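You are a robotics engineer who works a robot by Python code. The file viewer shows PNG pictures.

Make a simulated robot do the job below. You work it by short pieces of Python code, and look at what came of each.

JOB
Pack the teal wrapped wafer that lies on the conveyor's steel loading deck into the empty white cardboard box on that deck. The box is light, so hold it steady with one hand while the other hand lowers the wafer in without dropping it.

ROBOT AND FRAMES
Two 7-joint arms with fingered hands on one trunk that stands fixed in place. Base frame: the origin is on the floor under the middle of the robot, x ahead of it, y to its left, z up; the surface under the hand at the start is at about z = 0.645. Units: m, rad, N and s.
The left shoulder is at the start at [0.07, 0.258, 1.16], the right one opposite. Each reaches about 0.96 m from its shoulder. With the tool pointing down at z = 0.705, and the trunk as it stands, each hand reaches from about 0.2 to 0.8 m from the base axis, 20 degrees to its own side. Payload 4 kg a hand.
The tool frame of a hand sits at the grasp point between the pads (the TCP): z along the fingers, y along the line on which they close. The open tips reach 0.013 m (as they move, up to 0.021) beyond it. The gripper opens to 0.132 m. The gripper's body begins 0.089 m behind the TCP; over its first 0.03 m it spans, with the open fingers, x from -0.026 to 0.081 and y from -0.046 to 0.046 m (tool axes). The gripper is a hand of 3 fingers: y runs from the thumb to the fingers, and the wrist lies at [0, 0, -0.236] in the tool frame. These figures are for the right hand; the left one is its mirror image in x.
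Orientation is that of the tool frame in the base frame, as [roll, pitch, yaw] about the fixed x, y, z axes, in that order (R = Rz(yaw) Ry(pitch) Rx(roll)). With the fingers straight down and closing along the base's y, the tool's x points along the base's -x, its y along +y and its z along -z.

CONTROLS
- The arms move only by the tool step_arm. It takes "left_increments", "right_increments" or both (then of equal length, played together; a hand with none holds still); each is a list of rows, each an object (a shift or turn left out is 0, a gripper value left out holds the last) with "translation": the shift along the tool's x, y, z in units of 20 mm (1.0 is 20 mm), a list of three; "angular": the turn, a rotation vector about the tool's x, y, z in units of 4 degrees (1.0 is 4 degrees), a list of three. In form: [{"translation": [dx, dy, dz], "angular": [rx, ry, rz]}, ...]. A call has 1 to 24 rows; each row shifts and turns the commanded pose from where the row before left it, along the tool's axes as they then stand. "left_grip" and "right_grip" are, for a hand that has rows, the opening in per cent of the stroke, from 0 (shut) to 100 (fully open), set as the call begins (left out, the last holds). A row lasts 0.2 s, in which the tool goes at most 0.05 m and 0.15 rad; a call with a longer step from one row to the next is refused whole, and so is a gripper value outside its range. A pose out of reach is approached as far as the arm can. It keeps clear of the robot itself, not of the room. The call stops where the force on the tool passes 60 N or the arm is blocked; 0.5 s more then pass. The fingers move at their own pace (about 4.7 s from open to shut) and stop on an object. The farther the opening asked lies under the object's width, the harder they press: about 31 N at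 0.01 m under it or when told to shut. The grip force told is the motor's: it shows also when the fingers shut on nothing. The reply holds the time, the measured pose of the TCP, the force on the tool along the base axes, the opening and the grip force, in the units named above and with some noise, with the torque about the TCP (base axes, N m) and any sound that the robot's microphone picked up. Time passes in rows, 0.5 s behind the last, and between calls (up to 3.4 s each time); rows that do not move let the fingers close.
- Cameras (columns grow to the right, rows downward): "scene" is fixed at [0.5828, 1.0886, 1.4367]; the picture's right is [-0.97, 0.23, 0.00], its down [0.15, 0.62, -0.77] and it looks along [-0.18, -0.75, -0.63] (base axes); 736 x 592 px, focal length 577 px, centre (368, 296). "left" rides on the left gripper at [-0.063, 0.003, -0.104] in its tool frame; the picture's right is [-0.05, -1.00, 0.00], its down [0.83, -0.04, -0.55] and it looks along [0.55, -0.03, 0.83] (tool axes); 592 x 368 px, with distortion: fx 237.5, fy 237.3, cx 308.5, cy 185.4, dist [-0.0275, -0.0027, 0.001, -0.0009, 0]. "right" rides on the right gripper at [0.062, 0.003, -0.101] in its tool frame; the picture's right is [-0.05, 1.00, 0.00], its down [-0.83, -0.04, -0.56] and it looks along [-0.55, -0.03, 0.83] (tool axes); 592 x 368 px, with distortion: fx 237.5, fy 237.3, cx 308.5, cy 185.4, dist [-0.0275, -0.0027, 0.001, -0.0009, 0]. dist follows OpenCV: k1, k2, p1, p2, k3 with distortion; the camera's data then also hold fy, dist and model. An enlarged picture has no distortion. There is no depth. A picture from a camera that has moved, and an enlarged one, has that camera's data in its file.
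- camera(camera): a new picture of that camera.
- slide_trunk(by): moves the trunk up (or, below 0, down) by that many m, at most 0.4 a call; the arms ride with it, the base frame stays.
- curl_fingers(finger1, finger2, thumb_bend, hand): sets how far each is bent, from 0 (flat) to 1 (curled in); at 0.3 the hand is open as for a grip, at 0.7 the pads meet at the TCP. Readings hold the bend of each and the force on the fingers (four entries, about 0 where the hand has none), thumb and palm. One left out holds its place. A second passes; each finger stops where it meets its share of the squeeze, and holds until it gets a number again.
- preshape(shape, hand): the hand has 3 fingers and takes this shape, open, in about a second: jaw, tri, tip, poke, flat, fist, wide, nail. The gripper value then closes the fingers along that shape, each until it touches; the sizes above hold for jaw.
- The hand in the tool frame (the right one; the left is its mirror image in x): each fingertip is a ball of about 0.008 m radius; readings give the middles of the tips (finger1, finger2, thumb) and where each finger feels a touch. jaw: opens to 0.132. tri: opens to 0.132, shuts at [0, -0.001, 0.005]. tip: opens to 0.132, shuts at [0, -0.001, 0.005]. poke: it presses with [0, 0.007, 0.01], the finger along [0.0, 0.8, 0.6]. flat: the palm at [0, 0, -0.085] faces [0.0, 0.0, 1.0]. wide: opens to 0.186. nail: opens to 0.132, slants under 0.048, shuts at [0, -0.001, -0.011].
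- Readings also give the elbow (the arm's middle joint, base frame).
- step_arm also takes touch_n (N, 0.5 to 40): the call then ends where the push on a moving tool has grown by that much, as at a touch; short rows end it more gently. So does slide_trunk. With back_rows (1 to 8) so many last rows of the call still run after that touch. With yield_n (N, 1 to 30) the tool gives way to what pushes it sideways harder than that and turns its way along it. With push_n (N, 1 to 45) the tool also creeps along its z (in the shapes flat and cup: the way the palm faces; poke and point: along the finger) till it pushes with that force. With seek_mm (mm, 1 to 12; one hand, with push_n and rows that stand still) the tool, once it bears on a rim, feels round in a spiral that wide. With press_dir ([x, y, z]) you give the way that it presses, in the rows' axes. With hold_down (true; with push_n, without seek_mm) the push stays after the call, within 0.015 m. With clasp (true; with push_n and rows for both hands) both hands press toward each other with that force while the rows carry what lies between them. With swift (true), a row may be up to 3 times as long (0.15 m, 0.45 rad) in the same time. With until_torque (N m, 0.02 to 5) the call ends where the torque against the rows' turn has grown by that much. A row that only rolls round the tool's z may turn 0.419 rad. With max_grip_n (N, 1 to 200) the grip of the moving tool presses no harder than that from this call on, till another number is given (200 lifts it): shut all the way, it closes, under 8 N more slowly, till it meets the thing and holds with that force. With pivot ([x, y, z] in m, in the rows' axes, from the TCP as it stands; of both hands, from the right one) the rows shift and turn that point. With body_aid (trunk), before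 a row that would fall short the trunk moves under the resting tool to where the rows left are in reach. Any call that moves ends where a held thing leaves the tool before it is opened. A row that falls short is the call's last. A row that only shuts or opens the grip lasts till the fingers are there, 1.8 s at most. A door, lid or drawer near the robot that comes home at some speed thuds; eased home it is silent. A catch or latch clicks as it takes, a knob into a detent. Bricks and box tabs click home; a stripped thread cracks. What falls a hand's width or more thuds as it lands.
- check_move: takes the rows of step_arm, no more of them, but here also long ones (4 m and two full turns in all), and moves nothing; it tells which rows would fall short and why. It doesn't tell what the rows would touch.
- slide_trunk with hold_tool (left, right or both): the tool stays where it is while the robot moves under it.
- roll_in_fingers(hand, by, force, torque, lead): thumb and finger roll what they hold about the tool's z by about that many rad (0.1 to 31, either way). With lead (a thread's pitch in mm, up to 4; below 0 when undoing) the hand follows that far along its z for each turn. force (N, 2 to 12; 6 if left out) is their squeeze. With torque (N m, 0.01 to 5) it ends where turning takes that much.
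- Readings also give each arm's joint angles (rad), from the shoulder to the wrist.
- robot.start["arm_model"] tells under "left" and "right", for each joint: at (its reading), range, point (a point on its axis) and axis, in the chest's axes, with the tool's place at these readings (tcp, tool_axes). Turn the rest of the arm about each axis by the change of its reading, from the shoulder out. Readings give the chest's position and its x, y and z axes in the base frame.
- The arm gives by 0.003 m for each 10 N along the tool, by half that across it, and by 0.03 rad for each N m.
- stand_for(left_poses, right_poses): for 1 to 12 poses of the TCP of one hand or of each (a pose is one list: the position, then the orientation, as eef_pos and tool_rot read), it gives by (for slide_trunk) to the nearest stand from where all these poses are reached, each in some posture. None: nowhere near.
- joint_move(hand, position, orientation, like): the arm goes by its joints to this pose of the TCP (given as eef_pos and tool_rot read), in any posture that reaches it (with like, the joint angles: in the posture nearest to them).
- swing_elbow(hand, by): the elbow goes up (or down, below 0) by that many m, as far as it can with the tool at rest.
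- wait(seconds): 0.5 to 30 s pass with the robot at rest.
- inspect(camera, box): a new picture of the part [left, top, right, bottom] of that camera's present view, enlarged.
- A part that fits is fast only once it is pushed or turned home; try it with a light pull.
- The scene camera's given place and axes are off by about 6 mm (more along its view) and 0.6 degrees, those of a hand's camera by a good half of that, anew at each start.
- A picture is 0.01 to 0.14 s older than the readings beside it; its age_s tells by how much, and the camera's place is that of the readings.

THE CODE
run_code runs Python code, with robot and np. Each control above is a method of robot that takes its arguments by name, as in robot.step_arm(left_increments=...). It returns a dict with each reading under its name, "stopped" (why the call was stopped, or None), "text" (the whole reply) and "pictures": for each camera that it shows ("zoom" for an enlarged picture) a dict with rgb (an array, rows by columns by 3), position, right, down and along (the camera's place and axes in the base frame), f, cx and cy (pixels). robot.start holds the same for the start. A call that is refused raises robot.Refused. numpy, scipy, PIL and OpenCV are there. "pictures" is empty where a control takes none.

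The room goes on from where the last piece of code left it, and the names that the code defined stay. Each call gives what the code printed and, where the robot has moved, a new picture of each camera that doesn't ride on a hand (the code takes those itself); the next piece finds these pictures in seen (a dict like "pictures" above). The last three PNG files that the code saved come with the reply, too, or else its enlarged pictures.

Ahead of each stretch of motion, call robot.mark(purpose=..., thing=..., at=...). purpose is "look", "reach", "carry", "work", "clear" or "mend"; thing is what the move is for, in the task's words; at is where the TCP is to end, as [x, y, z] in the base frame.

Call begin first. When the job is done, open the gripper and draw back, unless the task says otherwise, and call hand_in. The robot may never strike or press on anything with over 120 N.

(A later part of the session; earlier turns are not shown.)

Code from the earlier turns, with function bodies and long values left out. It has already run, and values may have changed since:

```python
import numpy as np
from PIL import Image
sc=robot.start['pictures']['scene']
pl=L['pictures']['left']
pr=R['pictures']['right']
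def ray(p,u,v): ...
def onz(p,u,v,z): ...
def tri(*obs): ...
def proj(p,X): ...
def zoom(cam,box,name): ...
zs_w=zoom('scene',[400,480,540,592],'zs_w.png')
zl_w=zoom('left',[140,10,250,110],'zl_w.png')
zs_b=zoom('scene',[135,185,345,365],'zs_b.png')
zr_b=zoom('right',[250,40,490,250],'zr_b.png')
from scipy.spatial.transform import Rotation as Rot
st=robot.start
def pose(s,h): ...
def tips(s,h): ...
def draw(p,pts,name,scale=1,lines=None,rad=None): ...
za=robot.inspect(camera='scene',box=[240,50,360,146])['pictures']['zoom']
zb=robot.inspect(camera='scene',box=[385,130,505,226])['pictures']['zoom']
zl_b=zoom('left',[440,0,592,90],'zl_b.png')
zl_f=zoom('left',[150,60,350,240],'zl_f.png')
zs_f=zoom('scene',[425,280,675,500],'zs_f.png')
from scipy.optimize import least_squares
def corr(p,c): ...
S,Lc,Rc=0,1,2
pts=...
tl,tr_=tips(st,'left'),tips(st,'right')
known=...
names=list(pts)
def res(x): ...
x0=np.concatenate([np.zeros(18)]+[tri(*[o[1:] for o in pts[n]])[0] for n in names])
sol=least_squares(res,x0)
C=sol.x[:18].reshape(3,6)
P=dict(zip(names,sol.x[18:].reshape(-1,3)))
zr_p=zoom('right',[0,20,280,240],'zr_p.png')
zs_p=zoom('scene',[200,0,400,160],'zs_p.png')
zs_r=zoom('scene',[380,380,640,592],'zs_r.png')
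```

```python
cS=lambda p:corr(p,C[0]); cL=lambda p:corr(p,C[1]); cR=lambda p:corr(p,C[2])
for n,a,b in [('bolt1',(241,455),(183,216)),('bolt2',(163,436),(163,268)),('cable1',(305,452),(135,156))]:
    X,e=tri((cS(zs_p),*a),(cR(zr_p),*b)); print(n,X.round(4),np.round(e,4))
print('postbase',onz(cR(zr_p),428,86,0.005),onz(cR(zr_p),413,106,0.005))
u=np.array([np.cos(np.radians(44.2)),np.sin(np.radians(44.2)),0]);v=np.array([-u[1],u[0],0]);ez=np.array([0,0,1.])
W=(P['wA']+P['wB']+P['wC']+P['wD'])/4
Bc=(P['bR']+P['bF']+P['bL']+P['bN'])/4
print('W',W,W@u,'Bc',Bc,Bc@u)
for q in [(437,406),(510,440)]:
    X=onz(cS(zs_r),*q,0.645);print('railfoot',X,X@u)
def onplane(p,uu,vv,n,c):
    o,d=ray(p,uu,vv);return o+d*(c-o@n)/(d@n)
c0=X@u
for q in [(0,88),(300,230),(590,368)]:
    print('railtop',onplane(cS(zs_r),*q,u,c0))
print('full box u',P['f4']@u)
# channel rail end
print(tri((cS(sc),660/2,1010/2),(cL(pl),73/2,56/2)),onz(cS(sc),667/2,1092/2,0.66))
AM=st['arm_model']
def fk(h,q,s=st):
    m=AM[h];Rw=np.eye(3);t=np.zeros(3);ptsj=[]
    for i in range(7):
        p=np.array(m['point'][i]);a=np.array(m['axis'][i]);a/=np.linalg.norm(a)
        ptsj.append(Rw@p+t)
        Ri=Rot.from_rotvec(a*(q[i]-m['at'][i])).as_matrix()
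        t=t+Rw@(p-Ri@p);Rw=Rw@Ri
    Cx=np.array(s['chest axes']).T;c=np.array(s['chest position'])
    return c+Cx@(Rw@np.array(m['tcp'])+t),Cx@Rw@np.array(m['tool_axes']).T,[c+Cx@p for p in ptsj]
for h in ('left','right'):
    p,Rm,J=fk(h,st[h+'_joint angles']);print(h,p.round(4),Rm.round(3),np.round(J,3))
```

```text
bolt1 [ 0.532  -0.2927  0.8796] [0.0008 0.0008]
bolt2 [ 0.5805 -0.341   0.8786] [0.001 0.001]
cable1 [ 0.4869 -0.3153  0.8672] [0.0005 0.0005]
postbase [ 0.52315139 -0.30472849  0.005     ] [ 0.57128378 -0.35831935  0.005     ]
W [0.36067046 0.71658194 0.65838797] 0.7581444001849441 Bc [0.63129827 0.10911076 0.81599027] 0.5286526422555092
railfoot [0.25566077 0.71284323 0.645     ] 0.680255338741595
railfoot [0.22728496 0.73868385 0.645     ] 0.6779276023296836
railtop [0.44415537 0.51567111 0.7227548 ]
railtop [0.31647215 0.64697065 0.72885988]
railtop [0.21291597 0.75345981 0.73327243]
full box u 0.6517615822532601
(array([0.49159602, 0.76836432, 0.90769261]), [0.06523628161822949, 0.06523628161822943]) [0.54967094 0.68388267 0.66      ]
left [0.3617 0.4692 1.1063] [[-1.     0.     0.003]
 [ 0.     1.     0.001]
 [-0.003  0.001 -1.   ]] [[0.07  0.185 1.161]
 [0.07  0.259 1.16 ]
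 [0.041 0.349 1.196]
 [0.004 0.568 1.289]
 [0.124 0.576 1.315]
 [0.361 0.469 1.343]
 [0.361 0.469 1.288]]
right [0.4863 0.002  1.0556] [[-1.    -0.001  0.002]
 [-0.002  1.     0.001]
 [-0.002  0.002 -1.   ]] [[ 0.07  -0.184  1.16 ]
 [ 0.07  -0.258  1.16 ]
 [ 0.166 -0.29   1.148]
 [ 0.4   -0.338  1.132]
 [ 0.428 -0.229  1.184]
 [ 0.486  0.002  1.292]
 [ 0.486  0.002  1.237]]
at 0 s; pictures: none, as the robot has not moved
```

```python
print(tri((cS(zs_p),308,385),(cR(zr_p),57,160)))
print(tri((cS(zs_p),284,396),(cR(zr_p),113,194)))
print('top of frame',onplane(cS(sc),255,0,np.array([0,1.,0]),-0.305))
def Rdown(yawdeg,tiltx=0,tilty=0):
    a=np.radians(yawdeg);y=np.array([np.cos(a),np.sin(a),0]);z=-ez;x=np.cross(y,z)
    return np.array([x,y,z]).T@Rot.from_euler('xy',[tiltx,tilty],degrees=True).as_matrix()
def ikstep(h,q,p,Rm,s=st):
    q=np.array(q,float);rg=np.array(AM[h]['range'])
    for it in range(8):
        p0,R0,_=fk(h,q,s);e=np.r_[p-p0,Rot.from_matrix(Rm@R0.T).as_rotvec()]
        if np.linalg.norm(e)<1e-4:break
        J=np.zeros((6,7))
        for i in range(7):
            d=q.copy();d[i]+=1e-4;p1,R1,_=fk(h,d,s);J[:,i]=np.r_[p1-p0,Rot.from_matrix(R1@R0.T).as_rotvec()]/1e-4
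        q=np.clip(q+np.linalg.pinv(J)@e,rg[:,0],rg[:,1])
    return q
def interp(p0,R0,p1,R1,ts):
    rv=Rot.from_matrix(R0.T@R1).as_rotvec()
    return [(p0+(p1-p0)*t,R0@Rot.from_rotvec(rv*t).as_matrix()) for t in ts]
def segd(a,b,c):
    a,b,c=a[:2],b[:2],np.array(c);t=np.clip((c-a)@(b-a)/((b-a)@(b-a)),0,1);return np.linalg.norm(a+t*(b-a)-c)
def bx(a,b,z): return np.array([Bc[0],Bc[1],0])+a*u+b*v+z*ez
p0,R0=pose(st,'right')
for nm,p1,R1 in [('b-.04',bx(-.107,-.04,.79),Rdown(44.2)),('b0',bx(-.107,0,.79),Rdown(44.2)),('b0 t12',bx(-.107,0,.79),Rdown(44.2,-12)),('b-.03 t12',bx(-.107,-.03,.79),Rdown(44.2,-12))]:
    q=st['right_joint angles'];print(nm,p1.round(3),R1[:,2].round(2))
    for i,(p,Rm) in enumerate(interp(p0,R0,p1,R1,np.linspace(0,1,13))):
        q=ikstep('right',q,p,Rm);_,_,J=fk('right',q)
        if i%3==0:print('  ',J[3].round(3),J[5].round(3),round(segd(J[3],J[5],(0.525,-0.305)),3),round(segd(J[3],J[5],(0.475,-0.32)),3),q.round(2))
```

```text
(array([ 0.47887593, -0.32688733,  0.90816621]), [0.0010756486860758296, 0.0010756486860759235])
(array([ 0.49947753, -0.29301079,  0.91643984]), [0.0009708722406067408, 0.0009708722406067468])
top of frame [ 0.51991693 -0.305       1.15131426]
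b-.04 [0.582 0.006 0.79 ] [ 0.  0. -1.]
   [ 0.401 -0.335  1.13 ] [0.492 0.005 1.288] 0.112 0.068 [ 1.62  0.31 -1.11  1.92  1.59 -2.01  0.02]
   [ 0.396 -0.34   1.1  ] [0.514 0.005 1.222] 0.111 0.068 [ 1.53  0.33 -1.2   1.89  1.46 -1.91  0.14]
   [ 0.389 -0.34   1.073] [0.537 0.005 1.157] 0.111 0.071 [ 1.46  0.33 -1.28  1.83  1.34 -1.82  0.25]
   [ 0.383 -0.333  1.046] [0.56  0.005 1.092] 0.113 0.076 [ 1.38  0.31 -1.34  1.72  1.23 -1.72  0.37]
   [ 0.376 -0.318  1.022] [0.582 0.006 1.026] 0.119 0.085 [ 1.31  0.27 -1.39  1.57  1.14 -1.62  0.48]
b0 [0.555 0.035 0.79 ] [ 0.  0. -1.]
   [ 0.401 -0.335  1.13 ] [0.492 0.005 1.288] 0.112 0.068 [ 1.62  0.31 -1.11  1.92  1.59 -2.01  0.02]
   [ 0.397 -0.336  1.1  ] [0.507 0.012 1.222] 0.113 0.07 [ 1.54  0.32 -1.21  1.9   1.47 -1.91  0.16]
   [ 0.391 -0.331  1.072] [0.523 0.019 1.157] 0.116 0.075 [ 1.45  0.31 -1.29  1.85  1.34 -1.82  0.3 ]
   [ 0.384 -0.322  1.044] [0.539 0.027 1.092] 0.122 0.082 [ 1.38  0.28 -1.36  1.75  1.23 -1.73  0.43]
   [ 0.376 -0.306  1.018] [0.555 0.034 1.026] 0.131 0.094 [ 1.3   0.23 -1.42  1.61  1.14 -1.63  0.56]
b0 t12 [0.555 0.035 0.79 ] [ 0.15  0.14 -0.98]
   [ 0.401 -0.335  1.13 ] [0.492 0.005 1.288] 0.112 0.068 [ 1.62  0.31 -1.11  1.92  1.59 -2.01  0.02]
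   [ 0.393 -0.346  1.095] [5.010e-01 1.000e-03 1.222e+00] 0.114 0.071 [ 1.52  0.35 -1.19  1.95  1.44 -1.88  0.16]
   [ 0.383 -0.352  1.061] [ 5.090e-01 -1.000e-03  1.156e+00] 0.118 0.076 [ 1.42  0.37 -1.27  1.93  1.28 -1.74  0.3 ]
   [ 0.37  -0.353  1.029] [ 0.515 -0.002  1.089] 0.125 0.085 [ 1.32  0.37 -1.34  1.88  1.12 -1.61  0.45]
   [ 0.356 -0.346  0.998] [0.519 0.    1.021] 0.135 0.096 [ 1.22  0.35 -1.4   1.79  0.96 -1.48  0.6 ]
b-.03 t12 [0.576 0.013 0.79 ] [ 0.15  0.14 -0.98]
   [ 0.401 -0.335  1.13 ] [0.492 0.005 1.288] 0.112 0.068 [ 1.62  0.31 -1.11  1.92  1.59 -2.01  0.02]
   [ 0.392 -0.349  1.095] [ 0.507 -0.005  1.222] 0.112 0.069 [ 1.52  0.36 -1.19  1.94  1.44 -1.88  0.14]
   [ 0.381 -0.358  1.062] [ 0.519 -0.012  1.156] 0.114 0.073 [ 1.41  0.39 -1.26  1.92  1.28 -1.74  0.27]
   [ 0.368 -0.361  1.031] [ 0.53  -0.018  1.089] 0.118 0.079 [ 1.32  0.4  -1.32  1.86  1.13 -1.61  0.4 ]
   [ 0.355 -0.357  1.001] [ 0.54  -0.021  1.021] 0.124 0.087 [ 1.22  0.39 -1.37  1.76  0.98 -1.47  0.54]
at 0 s; pictures: none, as the robot has not moved
```

```python
def rows_from(p0,R0,poses):
    rows=[]
    for p,Rm in poses:
        rows.append({'translation':[float(x) for x in R0.T@(p-p0)/0.02],'angular':[float(x) for x in np.degrees(Rot.from_matrix(R0.T@Rm).as_rotvec())/4]})
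        p0,R0=p,Rm
    return rows
def bez(cp,t):
    cp=[np.array(c,float) for c in cp]
    while len(cp)>1: cp=[a*(1-t)+b*t for a,b in zip(cp[:-1],cp[1:])]
    return cp[0]
def ease(n,k=0.75):
    t=np.arange(1,n+1)/n; return (1-k)*t+k*(3*t**2-2*t**3)
def path(cp,R0,R1,n,k=0.75,r0=0,r1=1):
    ts=np.linspace(0,1,400);Q=np.array([bez(cp,t) for t in ts]);s=np.r_[0,np.cumsum(np.linalg.norm(np.diff(Q,axis=0),axis=1))];s/=s[-1]
    rv=Rot.from_matrix(R0.T@R1).as_rotvec()
    return [(bez(cp,np.interp(e,s,ts)),R0@Rot.from_rotvec(rv*np.clip((e-r0)/(r1-r0),0,1)).as_matrix()) for e in ease(n,k)]
def show(s):
    print('stopped:',s['stopped']);print(s['text'])
pL,RL=pose(st,'left');pR,RR=pose(st,'right')
hovL=np.array([W[0],W[1],0.765]);RgL=Rdown(64.0)
hovR=bx(-.107,-.03,.875);RgR=Rdown(44.2,-6)
PL=path([pL,[W[0],W[1]-0.02,1.06],[W[0],W[1],0.95],hovL],RL,RgL,16,r1=0.85)
PR=path([pR,hovR+[0,0,0.09],hovR],RR,RgR,16,r1=0.9)
rl=rows_from(pL,RL,PL);rr=rows_from(pR,RR,PR)
print(np.round([p for p,_ in PL],3));print(max(np.linalg.norm(r['translation']) for r in rl)*.02)
print(robot.check_move(left_increments=rl,right_increments=rr)['text'])
# whole job reach
PL2=[(hovL,RgL),(np.array([W[0],W[1],0.67]),RgL),(np.array([W[0],W[1],0.87]),RgL),(bx(.015,.015,.88),Rdown(44.2)),(bx(.015,.015,.67),Rdown(44.2))]
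PR2=[(hovR,RgR)]+[(bx(-.107,-.03,.795),RgR)]*4
print(robot.check_move(left_increments=rows_from(pL,RL,PL2),right_increments=rows_from(pR,RR,PR2))['text'])
q=st['left_joint angles'];pp,Rp=pL,RL
for p1,R1 in PL2:
    for p,Rm in interp(pp,Rp,p1,R1,np.linspace(0,1,12)): q=ikstep('left',q,p,Rm)
    pp,Rp=p1,R1;_,_,J=fk('left',q);print(J[3].round(3),J[5].round(3),q.round(2))
```

```text
[[0.364 0.482 1.101]
 [0.363 0.5   1.097]
 [0.363 0.524 1.091]
 [0.363 0.553 1.082]
 [0.362 0.585 1.069]
 [0.362 0.617 1.05 ]
 [0.361 0.648 1.026]
 [0.361 0.674 0.995]
 [0.361 0.692 0.959]
 [0.361 0.704 0.921]
 [0.361 0.711 0.884]
 [0.361 0.714 0.85 ]
 [0.361 0.716 0.82 ]
 [0.361 0.716 0.795]
 [0.361 0.717 0.776]
 [0.361 0.717 0.765]]
0.04045882115296021
every row is in reach
left fingertips at the last pose, as now bent (base frame): [[0.403, 0.778, 0.762], [0.382, 0.788, 0.762], [0.327, 0.649, 0.763]]
right fingertips at the last pose, as now bent (base frame): [[0.618, 0.071, 0.88], [0.634, 0.054, 0.88], [0.52, -0.041, 0.866]]
every row is in reach
left fingertips at the last pose, as now bent (base frame): [[0.693, 0.173, 0.666], [0.676, 0.19, 0.666], [0.578, 0.078, 0.667]]
right fingertips at the last pose, as now bent (base frame): [[0.618, 0.071, 0.801], [0.634, 0.054, 0.801], [0.52, -0.041, 0.786]]
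[0.058 0.598 1.187] [0.361 0.717 1.001] [ 0.88  1.74 -1.31  1.33 -1.26  1.02 -2.5 ]
[0.092 0.598 1.139] [0.361 0.717 0.906] [ 0.81  1.57 -1.41  1.17 -1.2   0.87 -2.56]
[0.028 0.591 1.223] [0.361 0.717 1.106] [ 0.94  1.88 -1.17  1.42 -1.28  1.23 -2.48]
[0.366 0.386 1.049] [0.632 0.13  1.116] [ 1.34  0.46 -1.01  1.28 -2.04  1.79 -1.7 ]
[0.341 0.356 0.978] [0.632 0.13  0.906] [ 1.12  0.37 -1.11  1.02 -2.17  1.43 -1.82]
at 0 s; pictures: scene
```

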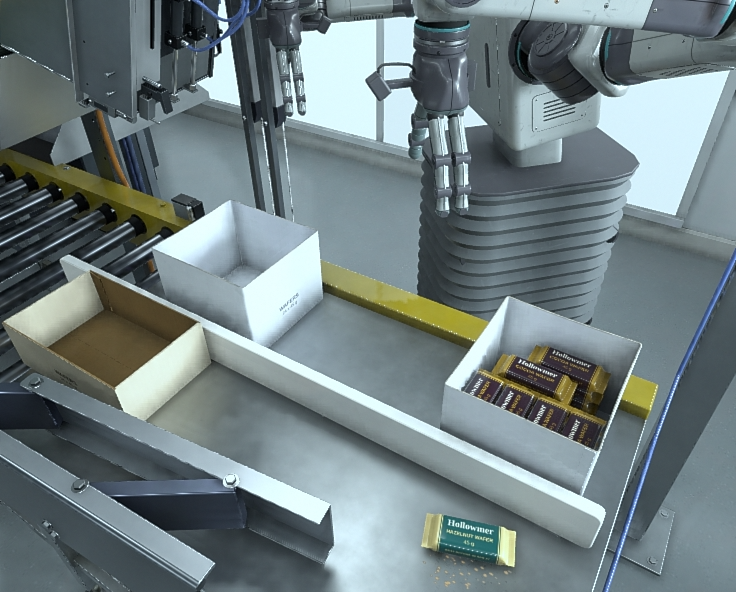

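```python
gR=bx(-.107,-.03,.797)
robot.mark(purpose='reach',thing='empty white cardboard box',at=[float(x) for x in gR])
hovR=gR-RgR[:,2]*0.075
PR=path([pR,hovR-RgR[:,2]*0.09,hovR],RR,RgR,12,r1=0.92)
rr=rows_from(pR,RR,PR)
s=robot.step_arm(right_increments=rr,right_grip=35)
show(s)
pr1=robot.camera(camera='right')['pictures']['right']
rim=[P['bR'],P['bF'],P['bL'],P['bN']]
draw(cR(pr1),[gR],'r1.png',2,lines=[(rim[i],rim[(i+1)%4]) for i in range(4)])
print(hovR)
```

```text
stopped: None
time: 3.6
left_eef_pos: [0.3638, 0.4704, 1.1032]
left_tool_rot: [-3.14, 0.0, -3.142]
left_ft_force: [0.6, -0.1, -0.5]
left_ft_torque: [0.01, 0.01, 0.0]
left_finger_gap: 0.1318
left_grip_force: 0.1
left_shape: jaw
left_bend: [0.3, 0.3, 0.3]
left_finger forces: [0.0, 0.0, 0.0, 0.0, 0.0, 0.0]
left_fingertips: [[-0.0124, 0.0743, 0.0048], [0.0123, 0.0744, 0.0051], [-0.0001, -0.0752, 0.0042]]
left_joint angles: [0.855, 2.04, -0.442, 1.969, -1.124, 1.679, -1.401]
left_elbow: [0.0008, 0.5669, 1.2848]
right_eef_pos: [0.567, 0.0036, 0.8737]
right_tool_rot: [3.034, 0.0, 2.348]
right_ft_force: [-0.3, -0.3, 0.1]
right_ft_torque: [-0.01, -0.01, 0.01]
right_finger_gap: 0.0454
right_grip_force: 0.1
right_shape: jaw
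right_bend: [0.56, 0.56, 0.56]
right_finger forces: [0.0, 0.0, 0.0, 0.0, 0.0, 0.0]
right_fingertips: [[0.013, 0.0299, 0.0065], [-0.0117, 0.0296, 0.0063], [0.0007, -0.0317, 0.0034]]
right_joint angles: [1.51, 0.408, -1.452, 1.822, 1.297, -1.557, 0.614]
right_elbow: [0.3818, -0.3643, 1.0857]
right joints allow a turn about the tool's z of: [2.618, -3.665]
trunk travel left (down, up): [-0.196, 0.265]
chest position: [0.035, 0.0025, 1.1664]
chest axes: [[0.9831, -0.0003, -0.1832], [0.0, 1.0, -0.0018], [0.1832, 0.0017, 0.9831]]
[0.56988347 0.00754125 0.87158914]
at 4 s; pictures: scene, r1.png
```

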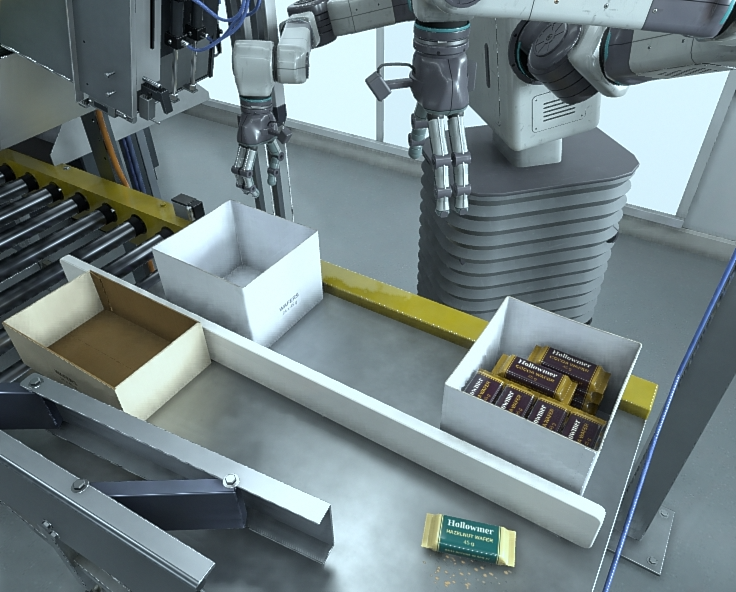

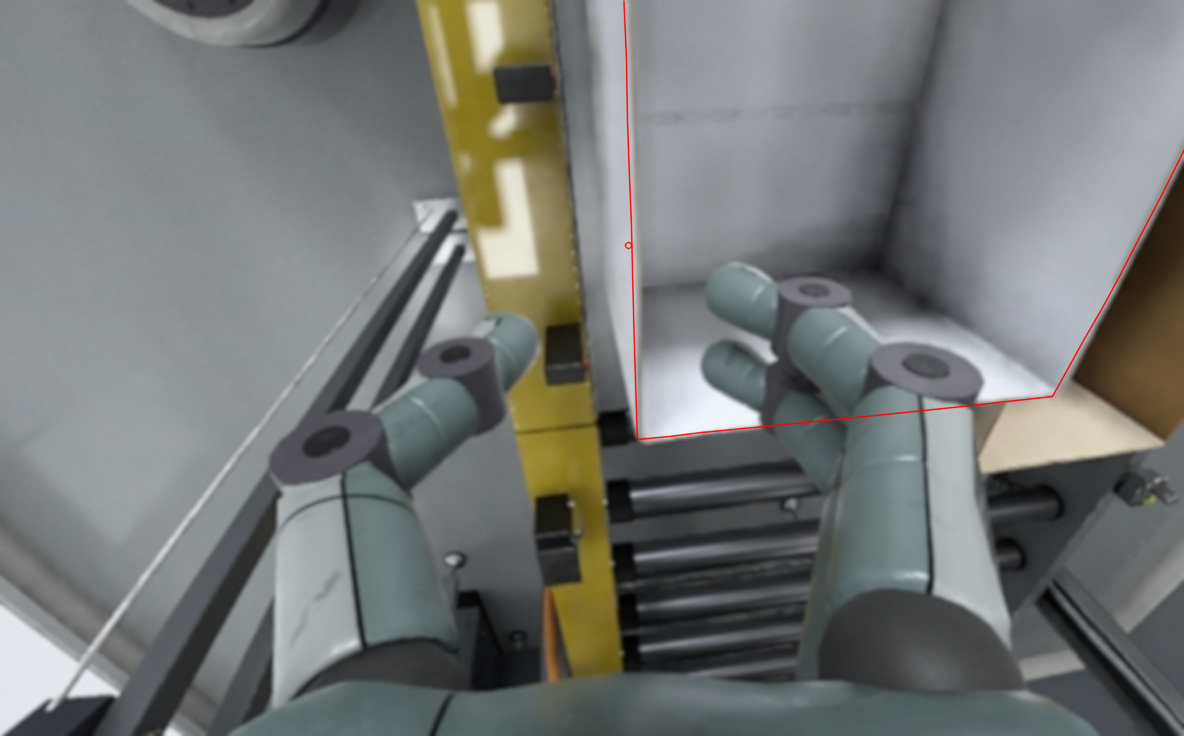

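```python
c=robot.camera(camera='right');print(c['text'],c.keys())
print(c['pictures']['right']['position'],pr1['position'])
for mode in (0,0.5,1):
    p,Rm=pR.copy(),RR.copy()
    for r in rr:
        rv=np.radians(np.array(r['angular'])*4)
        p=p+Rm@Rot.from_rotvec(rv*mode).as_matrix()@np.array(r['translation'])*.02;Rm=Rm@Rot.from_rotvec(rv).as_matrix()
    print(mode,p.round(4),Rot.from_matrix(Rm).as_euler('xyz').round(3))
p1,R1=pose(s,'right');print(R1.T@(pr1['position']-p1), RR.T@(pr['position']-pR))
print(robot.check_move(right_increments=[{'translation':[0,0,0]}])['text'], np.round(tips(s,'right'),4))
z=zoom('right',[240,60,400,240],'z.png')
```

```text
taken dict_keys(['stopped', 'text', 'taken', 'pictures'])
[0.5195 0.0426 0.9753] [0.5195 0.0426 0.9753]
0 [0.5699 0.0075 0.8716] [3.037 0.    2.342]
0.5 [0.5703 0.0052 0.8718] [3.037 0.    2.342]
1 [0.5706 0.0029 0.8719] [3.037 0.    2.342]
[ 0.06111343  0.00443657 -0.10171173] [ 0.06360435  0.00090089 -0.103737  ]
every row is in reach
right fingertips at the last pose, as now bent (base frame): [[0.581, 0.035, 0.871], [0.597, 0.018, 0.871], [0.545, -0.017, 0.867]] [[ 0.5796  0.0342  0.8704]
 [ 0.5967  0.0164  0.8706]
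 [ 0.5443 -0.0177  0.8669]]
z.png (373, 592, 3) {'position': array([0.5195, 0.0426, 0.9753]), 'right': array([0.7431, 0.6606, 0.1073]), 'down': array([ 0.5105, -0.6632,  0.5474]), 'along': array([ 0.4326, -0.352 , -0.83  ]), 'f': 486.0, 'cx': 271.6, 'cy': 260.8, 'age_s': 0.049}
at 4 s; pictures: scene, z.png
```

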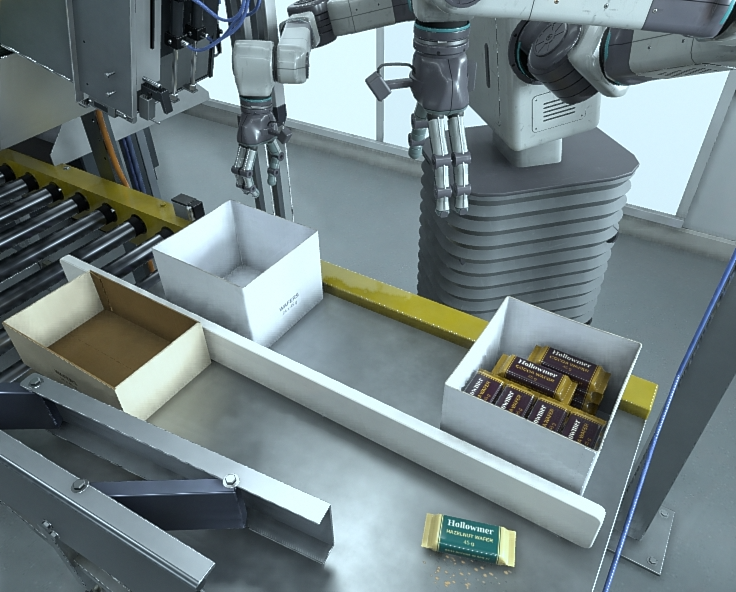

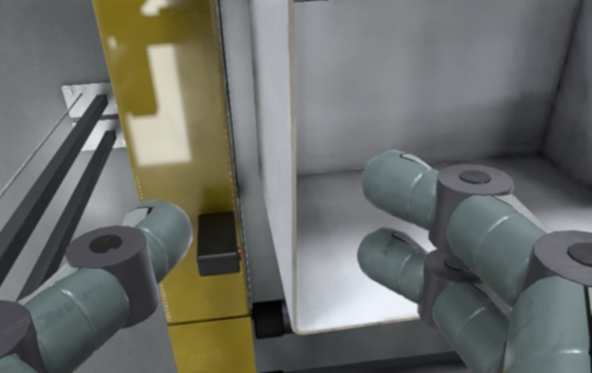

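```python
camR=np.array([0.062,0.003,-0.101]);camL=np.array([-0.063,0.003,-0.104])
pc=np.array(z['position'])-R1@camR;print('tcp by cam',pc,p1)
obs=[(395,182),(386,257),(160,232)]
for zz,nm in ((z,'raw'),(cR(z),'corr')):
    print(nm)
    for t,o in zip(s['right_fingertips'],obs):
        X=onplane(zz,*o,R1[:,2],(pc+R1@np.array(t))@R1[:,2]);print('  ',(R1.T@(X-pc)).round(4),t)
    for o in [(291,20),(294,150),(296,320)]:
        X=onz(zz,*o,0.817);print('  rim',(R1.T@(X-pc)).round(4),((X-Bc)@u).round(4),((X-Bc)@v).round(4))
```

```text
tcp by cam [0.56858543 0.00391601 0.87456188] [0.567  0.0036 0.8737]
raw
   [0.0116 0.0301 0.0065] [0.013, 0.0299, 0.0065]
   [-0.0098  0.0296  0.0063] [-0.0117, 0.0296, 0.0063]
   [ 0.0024 -0.0278  0.0034] [0.0007, -0.0317, 0.0034]
  rim [0.0411 0.0077 0.0587] -0.1046 0.0095
  rim [0.0008 0.0076 0.0587] -0.1044 -0.0308
  rim [-0.0754  0.0066  0.0586] -0.105 -0.1071
corr
   [0.0119 0.0309 0.0065] [0.013, 0.0299, 0.0065]
   [-0.011   0.0305  0.0063] [-0.0117, 0.0296, 0.0063]
   [ 0.0015 -0.031   0.0034] [0.0007, -0.0317, 0.0034]
  rim [0.0437 0.0065 0.0586] -0.1058 0.0121
  rim [0.0016 0.0065 0.0586] -0.1055 -0.0301
  rim [-0.0783  0.0058  0.0585] -0.1058 -0.1099
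at 4 s; pictures: none, as the robot has not moved
```

```python
def lin(d,n,k=0.75):
    e=np.r_[0,ease(n,k)];return [{'translation':[float(x) for x in np.array(d)*de/0.02]} for de in np.diff(e)]
def brief(s,hs=('left','right')):
    print('t',s['time'],'stopped:',s['stopped'])
    for h in hs:
        print(' ',h,*[f"{k}={s.get(h+'_'+k)}" for k in ('eef_pos','tool_rot','ft_force','ft_torque','finger_gap','grip_force','finger forces','fingertips','elbow')])
    print('  ',[l for l in s['text'].split('\n') if not any(l.startswith(h+'_'+k) for h in ('left','right') for k in ('eef_pos','tool_rot','ft_force','ft_torque','finger_gap','grip_force','finger forces','fingertips','elbow','shape','bend','joint angles')) and not l.startswith(('time','chest axes'))])
Z={'translation':[0,0,0]}
s=robot.step_arm(right_increments=lin([0,0.0043,0.079],6),right_grip=22);brief(s,['right'])
if s['stopped'] is None and max(s['right_finger forces'])<0.5:
    robot.mark(purpose='work',thing='empty white cardboard box',at=s['right_eef_pos'])
    s=robot.step_arm(right_increments=[Z],right_grip=0,max_grip_n=7);brief(s,['right'])
pr2=robot.camera(camera='right')['pictures']['right']
draw(cR(pr2),[],'r2.png',2,lines=[(rim[i],rim[(i+1)%4]) for i in range(4)])
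z=robot.inspect(camera='scene',box=[135,150,365,365])['pictures']['zoom']
draw(cS(z),rim,'s2.png')
```

```text
t 5.2 stopped: None
  right eef_pos=[0.5773, 0.0126, 0.7955] tool_rot=[3.035, -0.002, 2.348] ft_force=[0.1, 1.2, -0.5] ft_torque=[0.0, -0.01, 0.04] finger_gap=0.029 grip_force=0.0 finger forces=[0.1, 0.0, 0.0, 0.1, 0.1, 0.0] fingertips=[[0.0121, 0.0224, 0.0046], [-0.0116, 0.0219, 0.0044], [-0.0007, -0.023, 0.004]] elbow=[0.3812, -0.3468, 1.0508]
   ["right joints allow a turn about the tool's z of: [2.967, -3.665]", 'trunk travel left (down, up): [-0.196, 0.265]', 'chest position: [0.0351, 0.0025, 1.1664]']
t 6.9 stopped: None
  right eef_pos=[0.5778, 0.0128, 0.7952] tool_rot=[3.034, 0.0, 2.35] ft_force=[-0.1, 0.0, -0.3] ft_torque=[0.03, 0.04, 0.0] finger_gap=0.0 grip_force=7.0 finger forces=[2.5, 2.0, 0.0, 0.0, 4.3, 0.1] fingertips=[[0.0117, 0.0059, 0.0061], [-0.0118, 0.0061, 0.0047], [0.0, -0.0101, 0.0036]] elbow=[0.3812, -0.3468, 1.0508]
   ['left_mean force: [0.06, 0.16, -0.05]', 'right_mean force: [0.26, 0.01, 0.33]', 'right_touch: [[0.0111, -0.0008, 0.0048], [-0.0122, 0.0005, 0.0051], [-0.0005, -0.0027, 0.0058]]', "right joints allow a turn about the tool's z of: [2.967, -3.665]", 'trunk travel left (down, up): [-0.196, 0.265]', 'chest position: [0.035, 0.0026, 1.1664]']
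at 7 s; pictures: scene, r2.png, s2.png
```

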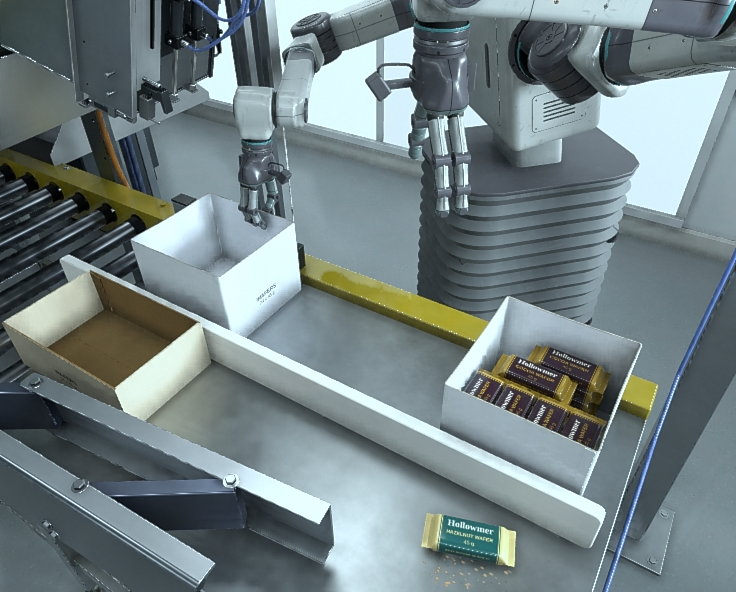

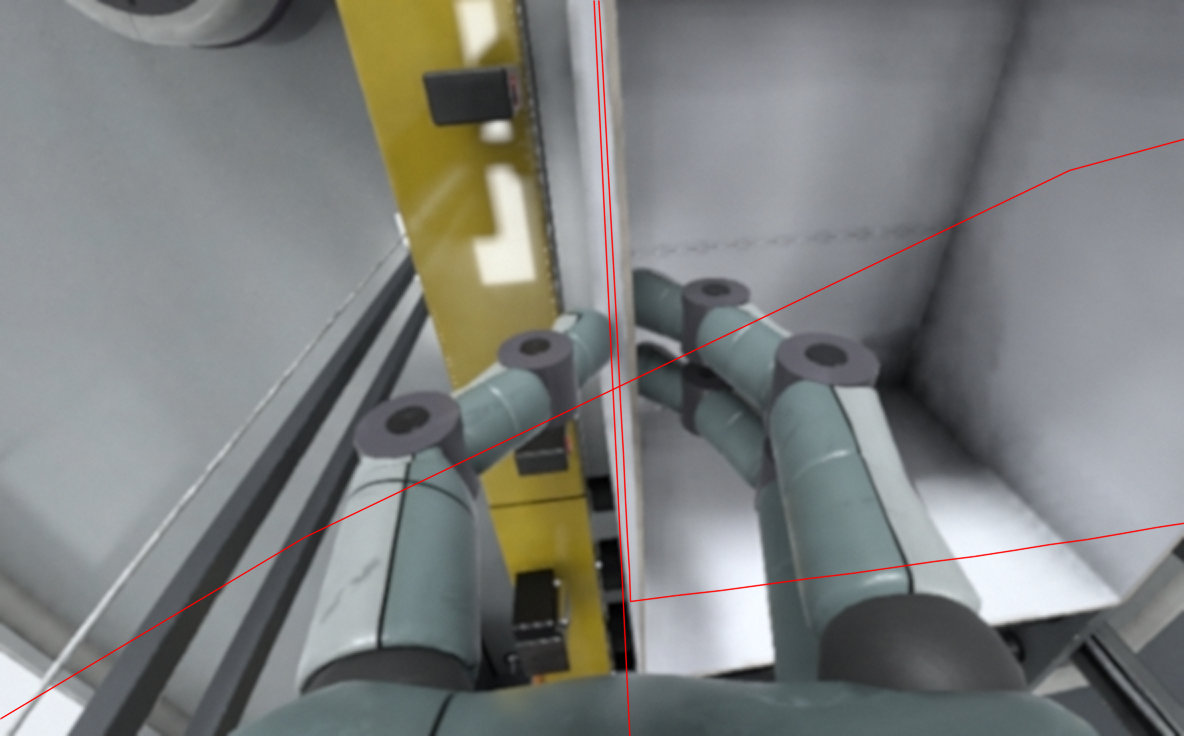

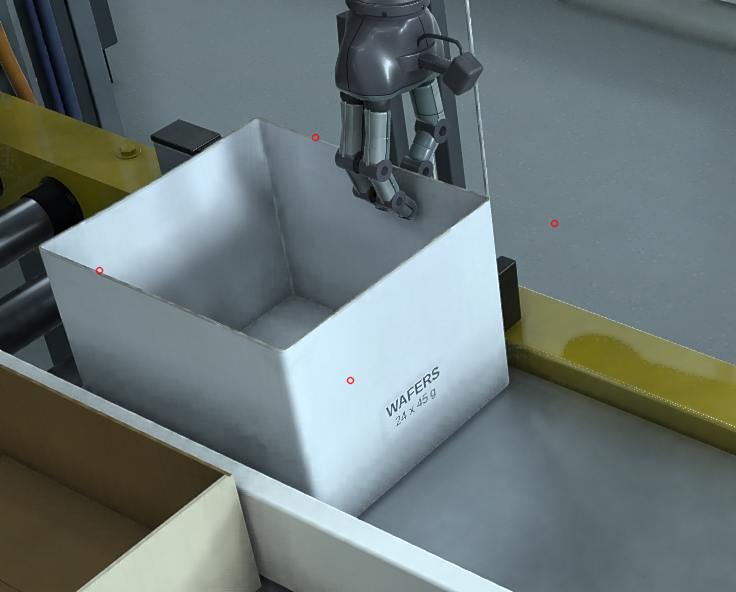

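```python
zs_b2=zoom('scene',[110,170,320,350],'zs_b2.png')
z4=zoom('scene',[50,190,230,330],'z4.png')
z5=zoom('right',[200,180,400,368],'z5.png')
for n,o in [('bR',(490,198)),('bF',(256,118)),('bL',(40,247)),('bN',(283,351))]:
    X=onz(cS(z),*o,0.816);print(n,X.round(4),((X-P[n])@u).round(4),((X-P[n])@v).round(4))
X=onz(cS(z),509,384,0.6424);print(X,(X-P['bRb'])@u,(X-P['bRb'])@v)
```

```text
zs_b2.png (592, 736, 3) {'position': array([0.5828, 1.0886, 1.4367]), 'right': array([-0.9729,  0.2311,  0.    ]), 'down': array([ 0.1462,  0.6157, -0.7743]), 'along': array([-0.1789, -0.7533, -0.6328]), 'f': 1896.7, 'cx': 871.2, 'cy': 414.4, 'age_s': 0.025}
z4.png (592, 736, 3) {'position': array([0.5828, 1.0886, 1.4367]), 'right': array([-0.9729,  0.2311,  0.    ]), 'down': array([ 0.1462,  0.6157, -0.7743]), 'along': array([-0.1789, -0.7533, -0.6328]), 'f': 2358.1, 'cx': 1300.3, 'cy': 443.2, 'age_s': 0.025}
z5.png (373, 592, 3) {'position': array([0.5287, 0.0521, 0.8966]), 'right': array([0.7438, 0.6601, 0.1051]), 'down': array([ 0.5102, -0.6623,  0.5488]), 'along': array([ 0.4319, -0.3545, -0.8293]), 'f': 461.1, 'cx': 312.6, 'cy': 10.6, 'age_s': 0.026}
bR [0.5128 0.0723 0.816 ] -0.0021 -0.0609
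bF [ 0.6805 -0.0929  0.816 ] 0.0023 -0.0625
bL [0.834  0.0611 0.816 ] 0.0036 -0.0579
bN [0.6682 0.227  0.816 ] 0.0005 -0.0584
[0.51351223 0.07629631 0.6424    ] -3.314492222463823e-05 -0.059722669477884856
at 7 s; pictures: zs_b2.png, z4.png, z5.png
```

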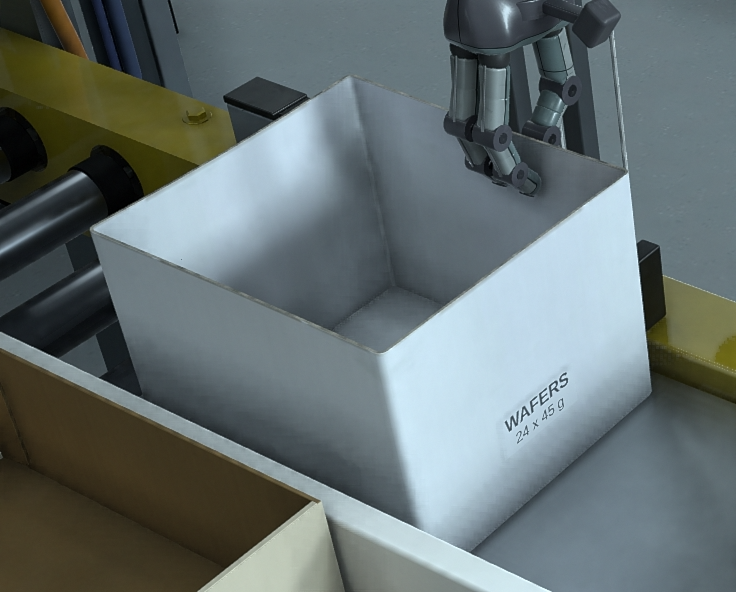

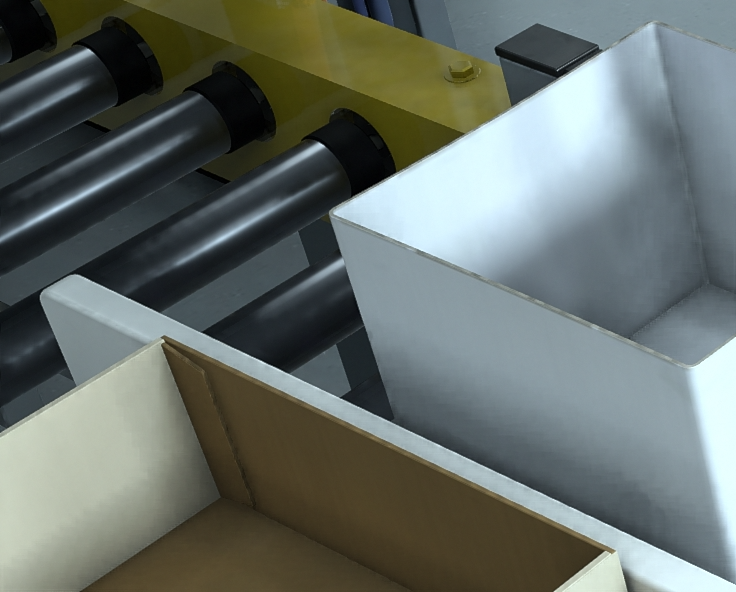

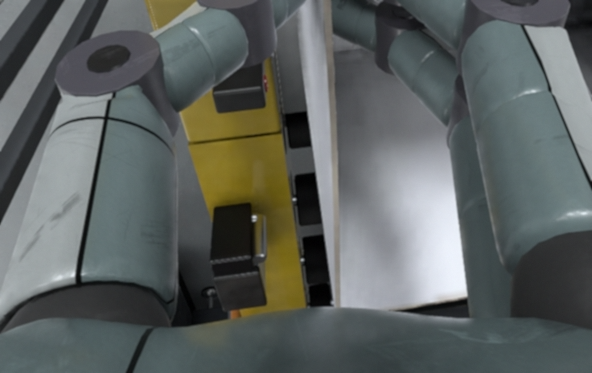

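```python
for o in [(520/2,338/2),(590/2,386/2),(660/2,436/2)]:
    X=onz(cR(pr),*o,0.644);print('deck edge a,b',((X-Bc)@u).round(4),((X-Bc)@v).round(4))
X=onz(cR(pr1),612/2,410/2,0.644);print('deck edge a,b',((X-Bc)@u).round(4),((X-Bc)@v).round(4))
for o in [(60,345),(103,316)]:
    X=onz(cS(zs_b),*o,0.644);print('deck edge a,b',((X-Bc)@u).round(4),((X-Bc)@v).round(4))
P2={}
for n,o in [('bR',(627,172)),('bF',(349,74)),('bL',(90,229)),('bN',(380,354))]:
    X=onz(cS(zs_b2),*o,0.816);P2[n]=X;print(n,X.round(4),((X-Bc)@u).round(4),((X-Bc)@v).round(4))
now=robot.camera(camera='scene')['pictures']['scene']
d=np.abs(now['rgb'].astype(int)-sc['rgb'].astype(int)).clip(0,85)*3
Image.fromarray(d.astype(np.uint8)).save('d.png')
```

```text
deck edge a,b -0.1101 -0.2334
deck edge a,b 0.0031 -0.229
deck edge a,b 0.1354 -0.2267
deck edge a,b -0.1089 -0.2347
deck edge a,b 0.08 -0.2322
deck edge a,b 0.0422 -0.2324
bR [0.5141 0.0735 0.816 ] -0.1089 0.0562
bF [ 0.6807 -0.0946  0.816 ] -0.1066 -0.1805
bL [0.8348 0.0606 0.816 ] 0.1121 -0.1766
bN [0.669  0.2272 0.816 ] 0.1094 0.0584
at 7 s; pictures: d.png
```

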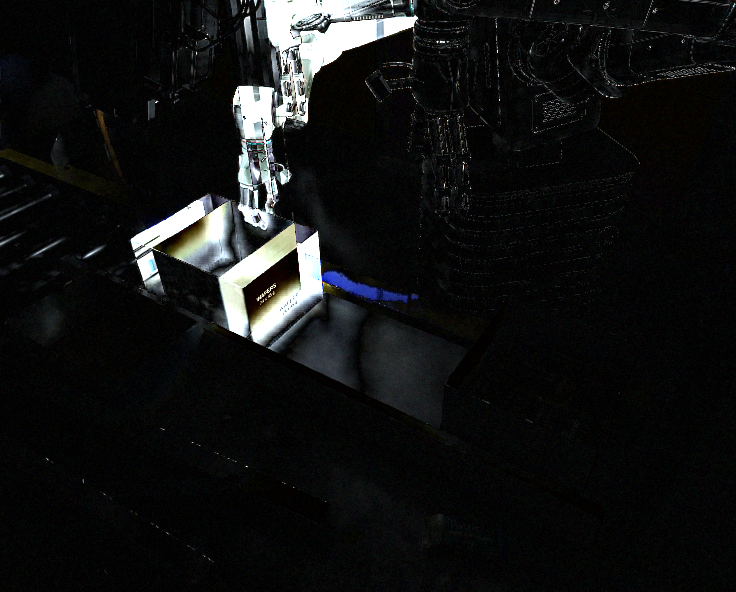

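```python
B2=sum(P2.values())/4
a2=np.radians(45.0);u2=np.array([np.cos(a2),np.sin(a2),0]);v2=np.array([-u2[1],u2[0],0])
def bx2(a,b,z): return np.array([B2[0],B2[1],0])+a*u2+b*v2+z*ez
pL,RL=pose(s,'left')
robot.mark(purpose='reach',thing='teal wrapped wafer',at=[float(W[0]),float(W[1]),0.666])
hovL=np.array([W[0],W[1],0.755])
PL=path([pL,[W[0],W[1]-0.02,1.06],[W[0],W[1],0.95],hovL],RL,RgL,16,r1=0.85)
s=robot.step_arm(left_increments=rows_from(pL,RL,PL),left_grip=60);brief(s)
pl1=robot.camera(camera='left')['pictures']['left']
wc=[P[k] for k in ('wA','wB','wD','wC')]
draw(cL(pl1),wc+[P['45g']],'l1.png',2)
```

```text
t 11.1 stopped: None
  left eef_pos=[0.3611, 0.7147, 0.7559] tool_rot=[3.14, -0.006, 2.688] ft_force=[0.2, -0.7, -0.4] ft_torque=[0.03, 0.03, -0.01] finger_gap=0.0795 grip_force=0.2 finger forces=[0.0, 0.1, 0.0, 0.0, 0.1, 0.0] fingertips=[[-0.0119, 0.0481, 0.0056], [0.0119, 0.0481, 0.0056], [-0.0005, -0.0487, 0.0043]] elbow=[0.0584, 0.5978, 1.1884]
  right eef_pos=[0.5778, 0.0127, 0.7953] tool_rot=[3.033, 0.0, 2.347] ft_force=[0.0, 0.1, -0.3] ft_torque=[0.03, 0.05, 0.0] finger_gap=0.0 grip_force=6.7 finger forces=[3.6, 3.0, 0.1, 0.1, 6.8, 0.0] fingertips=[[0.0117, 0.0059, 0.0061], [-0.0121, 0.0061, 0.0062], [0.0, -0.0101, 0.0036]] elbow=[0.38, -0.3456, 1.0546]
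   ['right_touch: [[0.0112, 0.0002, 0.0046], [-0.0122, 0.0001, 0.0052], [-0.0004, -0.003, 0.0054]]', "left joints allow a turn about the tool's z of: [0.524, -5.411]", 'trunk travel left (down, up): [-0.196, 0.265]', 'chest position: [0.0356, 0.0042, 1.1665]']
at 11 s; pictures: scene, l1.png
```

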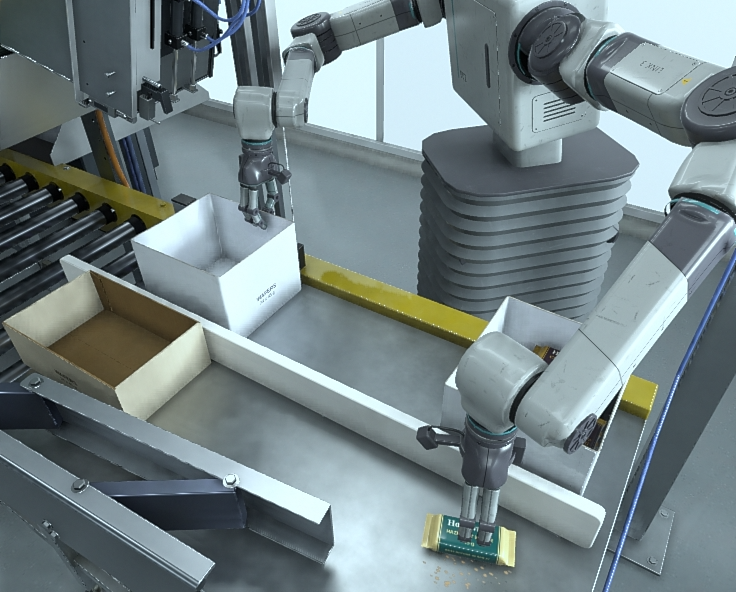

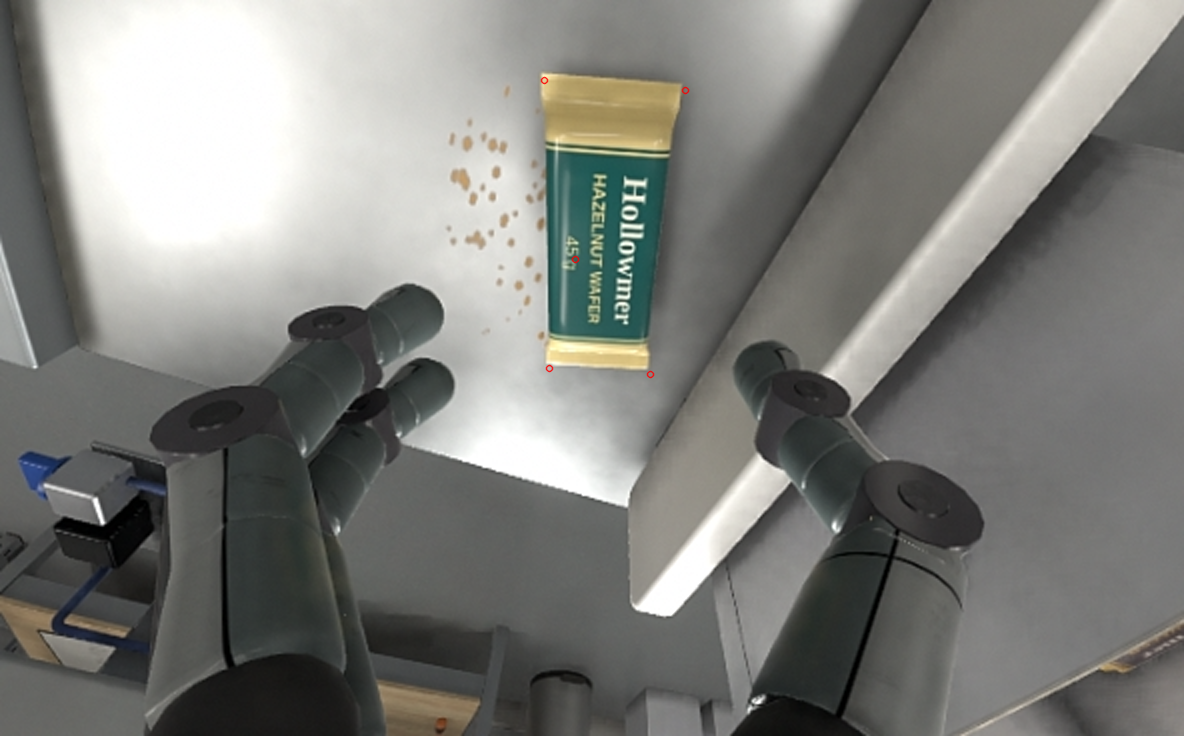

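```python
p1,R1=pose(s,'left');pc=np.array(pl1['position'])-R1@camL;print(pc,p1)
for zz,nm in ((pl1,'raw'),(cL(pl1),'corr')):
    print(nm)
    T=lambda X:(R1.T@(X-pc)).round(4)
    for t,o in zip(s['left_fingertips'],[(412,315),(427,385),(764,371)]):
        X=onplane(zz,o[0]/2,o[1]/2,R1[:,2],(pc+R1@np.array(t))@R1[:,2]);print('  tip',T(X),t)
    ws=[onz(zz,o[0]/2,o[1]/2,0.658) for o in [(682,85),(541,73),(546,364),(649,369)]]
    print('  wafer',[T(X) for X in ws],T(np.mean(ws,0)),np.mean(ws,0).round(4))
    for o in [(922,497),(982,520),(810,395)]:
        X=onplane(zz,o[0]/2,o[1]/2,R1[:,0],(pc-0.011*R1[:,0])@R1[:,0]);print('  knuckle',T(X),(X@u).round(4))
    for o in [(1095,10),(840,345),(650,595)]:
        X=onz(zz,o[0]/2,o[1]/2,0.735);print('  rail top',T(X),(X@u).round(4))
    for o in [(930,0),(660,445)]:
        X=onz(zz,o[0]/2,o[1]/2,0.65);print('  rail bot',T(X),(X@u).round(4))
for n,a,b in [('A',(141,177),(682,85)),('B',(112,352),(541,73)),('C',(608,273),(649,369)),('D',(601,460),(546,364)),('45g',(361,333),(571,253)),('crumb',(128,436),(507,91)),('crumb3',(250,545),(460,178))]:
    X,e=tri((cS(zs_w),*a),(cL(pl1),b[0]/2,b[1]/2)); print(n,X.round(4),np.round(e,4))
```

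```text
[0.36156873 0.71473166 0.75507522] [0.3611 0.7147 0.7559]
raw
  tip [-0.0045  0.053   0.0056] [-0.0119, 0.0481, 0.0056]
  tip [0.0177 0.0528 0.0056] [0.0119, 0.0481, 0.0056]
  tip [ 0.0072 -0.0412  0.0043] [-0.0005, -0.0487, 0.0043]
  wafer [array([-0.0561, -0.0212,  0.0967]), array([-0.0572,  0.0301,  0.0968]), array([0.0691, 0.0321, 0.0975]), array([ 0.0694, -0.0202,  0.0975])] [0.0063 0.0052 0.0971] [0.3577 0.7226 0.658 ]
  knuckle [-0.011  -0.0453 -0.0563] 0.7186
  knuckle [-0.011  -0.0522 -0.0604] 0.7121
  knuckle [-0.011  -0.0367 -0.0314] 0.7267
  rail top [-0.08   -0.0997  0.0194] 0.6908
  rail top [ 0.0066 -0.0688  0.02  ] 0.6905
  rail top [ 0.1449 -0.0233  0.0209] 0.6865
  rail bot [-0.0883 -0.1072  0.1044] 0.6866
  rail bot [ 0.1285 -0.0325  0.1058] 0.6833
corr
  tip [-0.0108  0.0511  0.0056] [-0.0119, 0.0481, 0.0056]
  tip [0.0118 0.0507 0.0056] [0.0119, 0.0481, 0.0056]
  tip [ 0.0002 -0.0451  0.0043] [-0.0005, -0.0487, 0.0043]
  wafer [array([-0.0643, -0.0239,  0.0967]), array([-0.065 ,  0.028 ,  0.0967]), array([0.0626, 0.0288, 0.0975]), array([ 0.0624, -0.024 ,  0.0974])] [-0.0011  0.0022  0.0971] [0.363  0.7167 0.658 ]
  knuckle [-0.011  -0.0561 -0.0509] 0.7085
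  knuckle [-0.011  -0.0641 -0.0556] 0.7009
  knuckle [-0.011  -0.046  -0.0221] 0.718
  rail top [-0.0892 -0.1038  0.0194] 0.69
  rail top [-0.0008 -0.073   0.02  ] 0.689
  rail top [ 0.1399 -0.0279  0.0209] 0.6838
  rail bot [-0.0977 -0.1105  0.1043] 0.6866
  rail bot [ 0.1218 -0.037   0.1057] 0.6814
A [0.4079 0.6658 0.6601] [0.0007 0.0007]
B [0.4308 0.712  0.6596] [0.001 0.001]
C [0.292  0.7209 0.6562] [0.0012 0.0012]
D [0.3158 0.7685 0.6576] [0.0013 0.0013]
45g [0.3682 0.7282 0.6713] [0.0014 0.0014]
crumb [0.4309 0.7288 0.6469] [0.001 0.001]
crumb3 [0.4095 0.7636 0.6476] [0.0016 0.0016]
at 11 s; pictures: none, as the robot has not moved
```

```python
d=R1.T@np.array([0,0,-0.0915])+np.array([-0.001,0.0005,0])
s=robot.step_arm(left_increments=lin(d,7),left_grip=53);brief(s,['left'])
pl2=robot.camera(camera='left')['pictures']['left']
draw(cL(pl2),wc+[P['45g']],'l2.png',2)
```

```text
t 13.0 stopped: None
  left eef_pos=[0.3613, 0.7164, 0.6657] tool_rot=[-3.141, -0.006, 2.688] ft_force=[-0.6, -0.9, 0.2] ft_torque=[0.01, 0.07, 0.02] finger_gap=0.0703 grip_force=0.1 finger forces=[0.1, 0.1, 0.1, 0.1, 0.0, 0.0] fingertips=[[-0.012, 0.043, 0.0051], [0.0121, 0.0432, 0.0044], [0.0001, -0.0444, 0.0037]] elbow=[0.0881, 0.5981, 1.1409]
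   ['right_touch: [[0.0107, -0.0003, 0.0054], [-0.0122, 0.0001, 0.0052], [0.0, -0.0029, 0.005]]', "left joints allow a turn about the tool's z of: [0.349, -5.585]", 'trunk travel left (down, up): [-0.196, 0.265]', 'chest position: [0.0357, 0.0042, 1.1665]']
at 13 s; pictures: scene, l2.png
```

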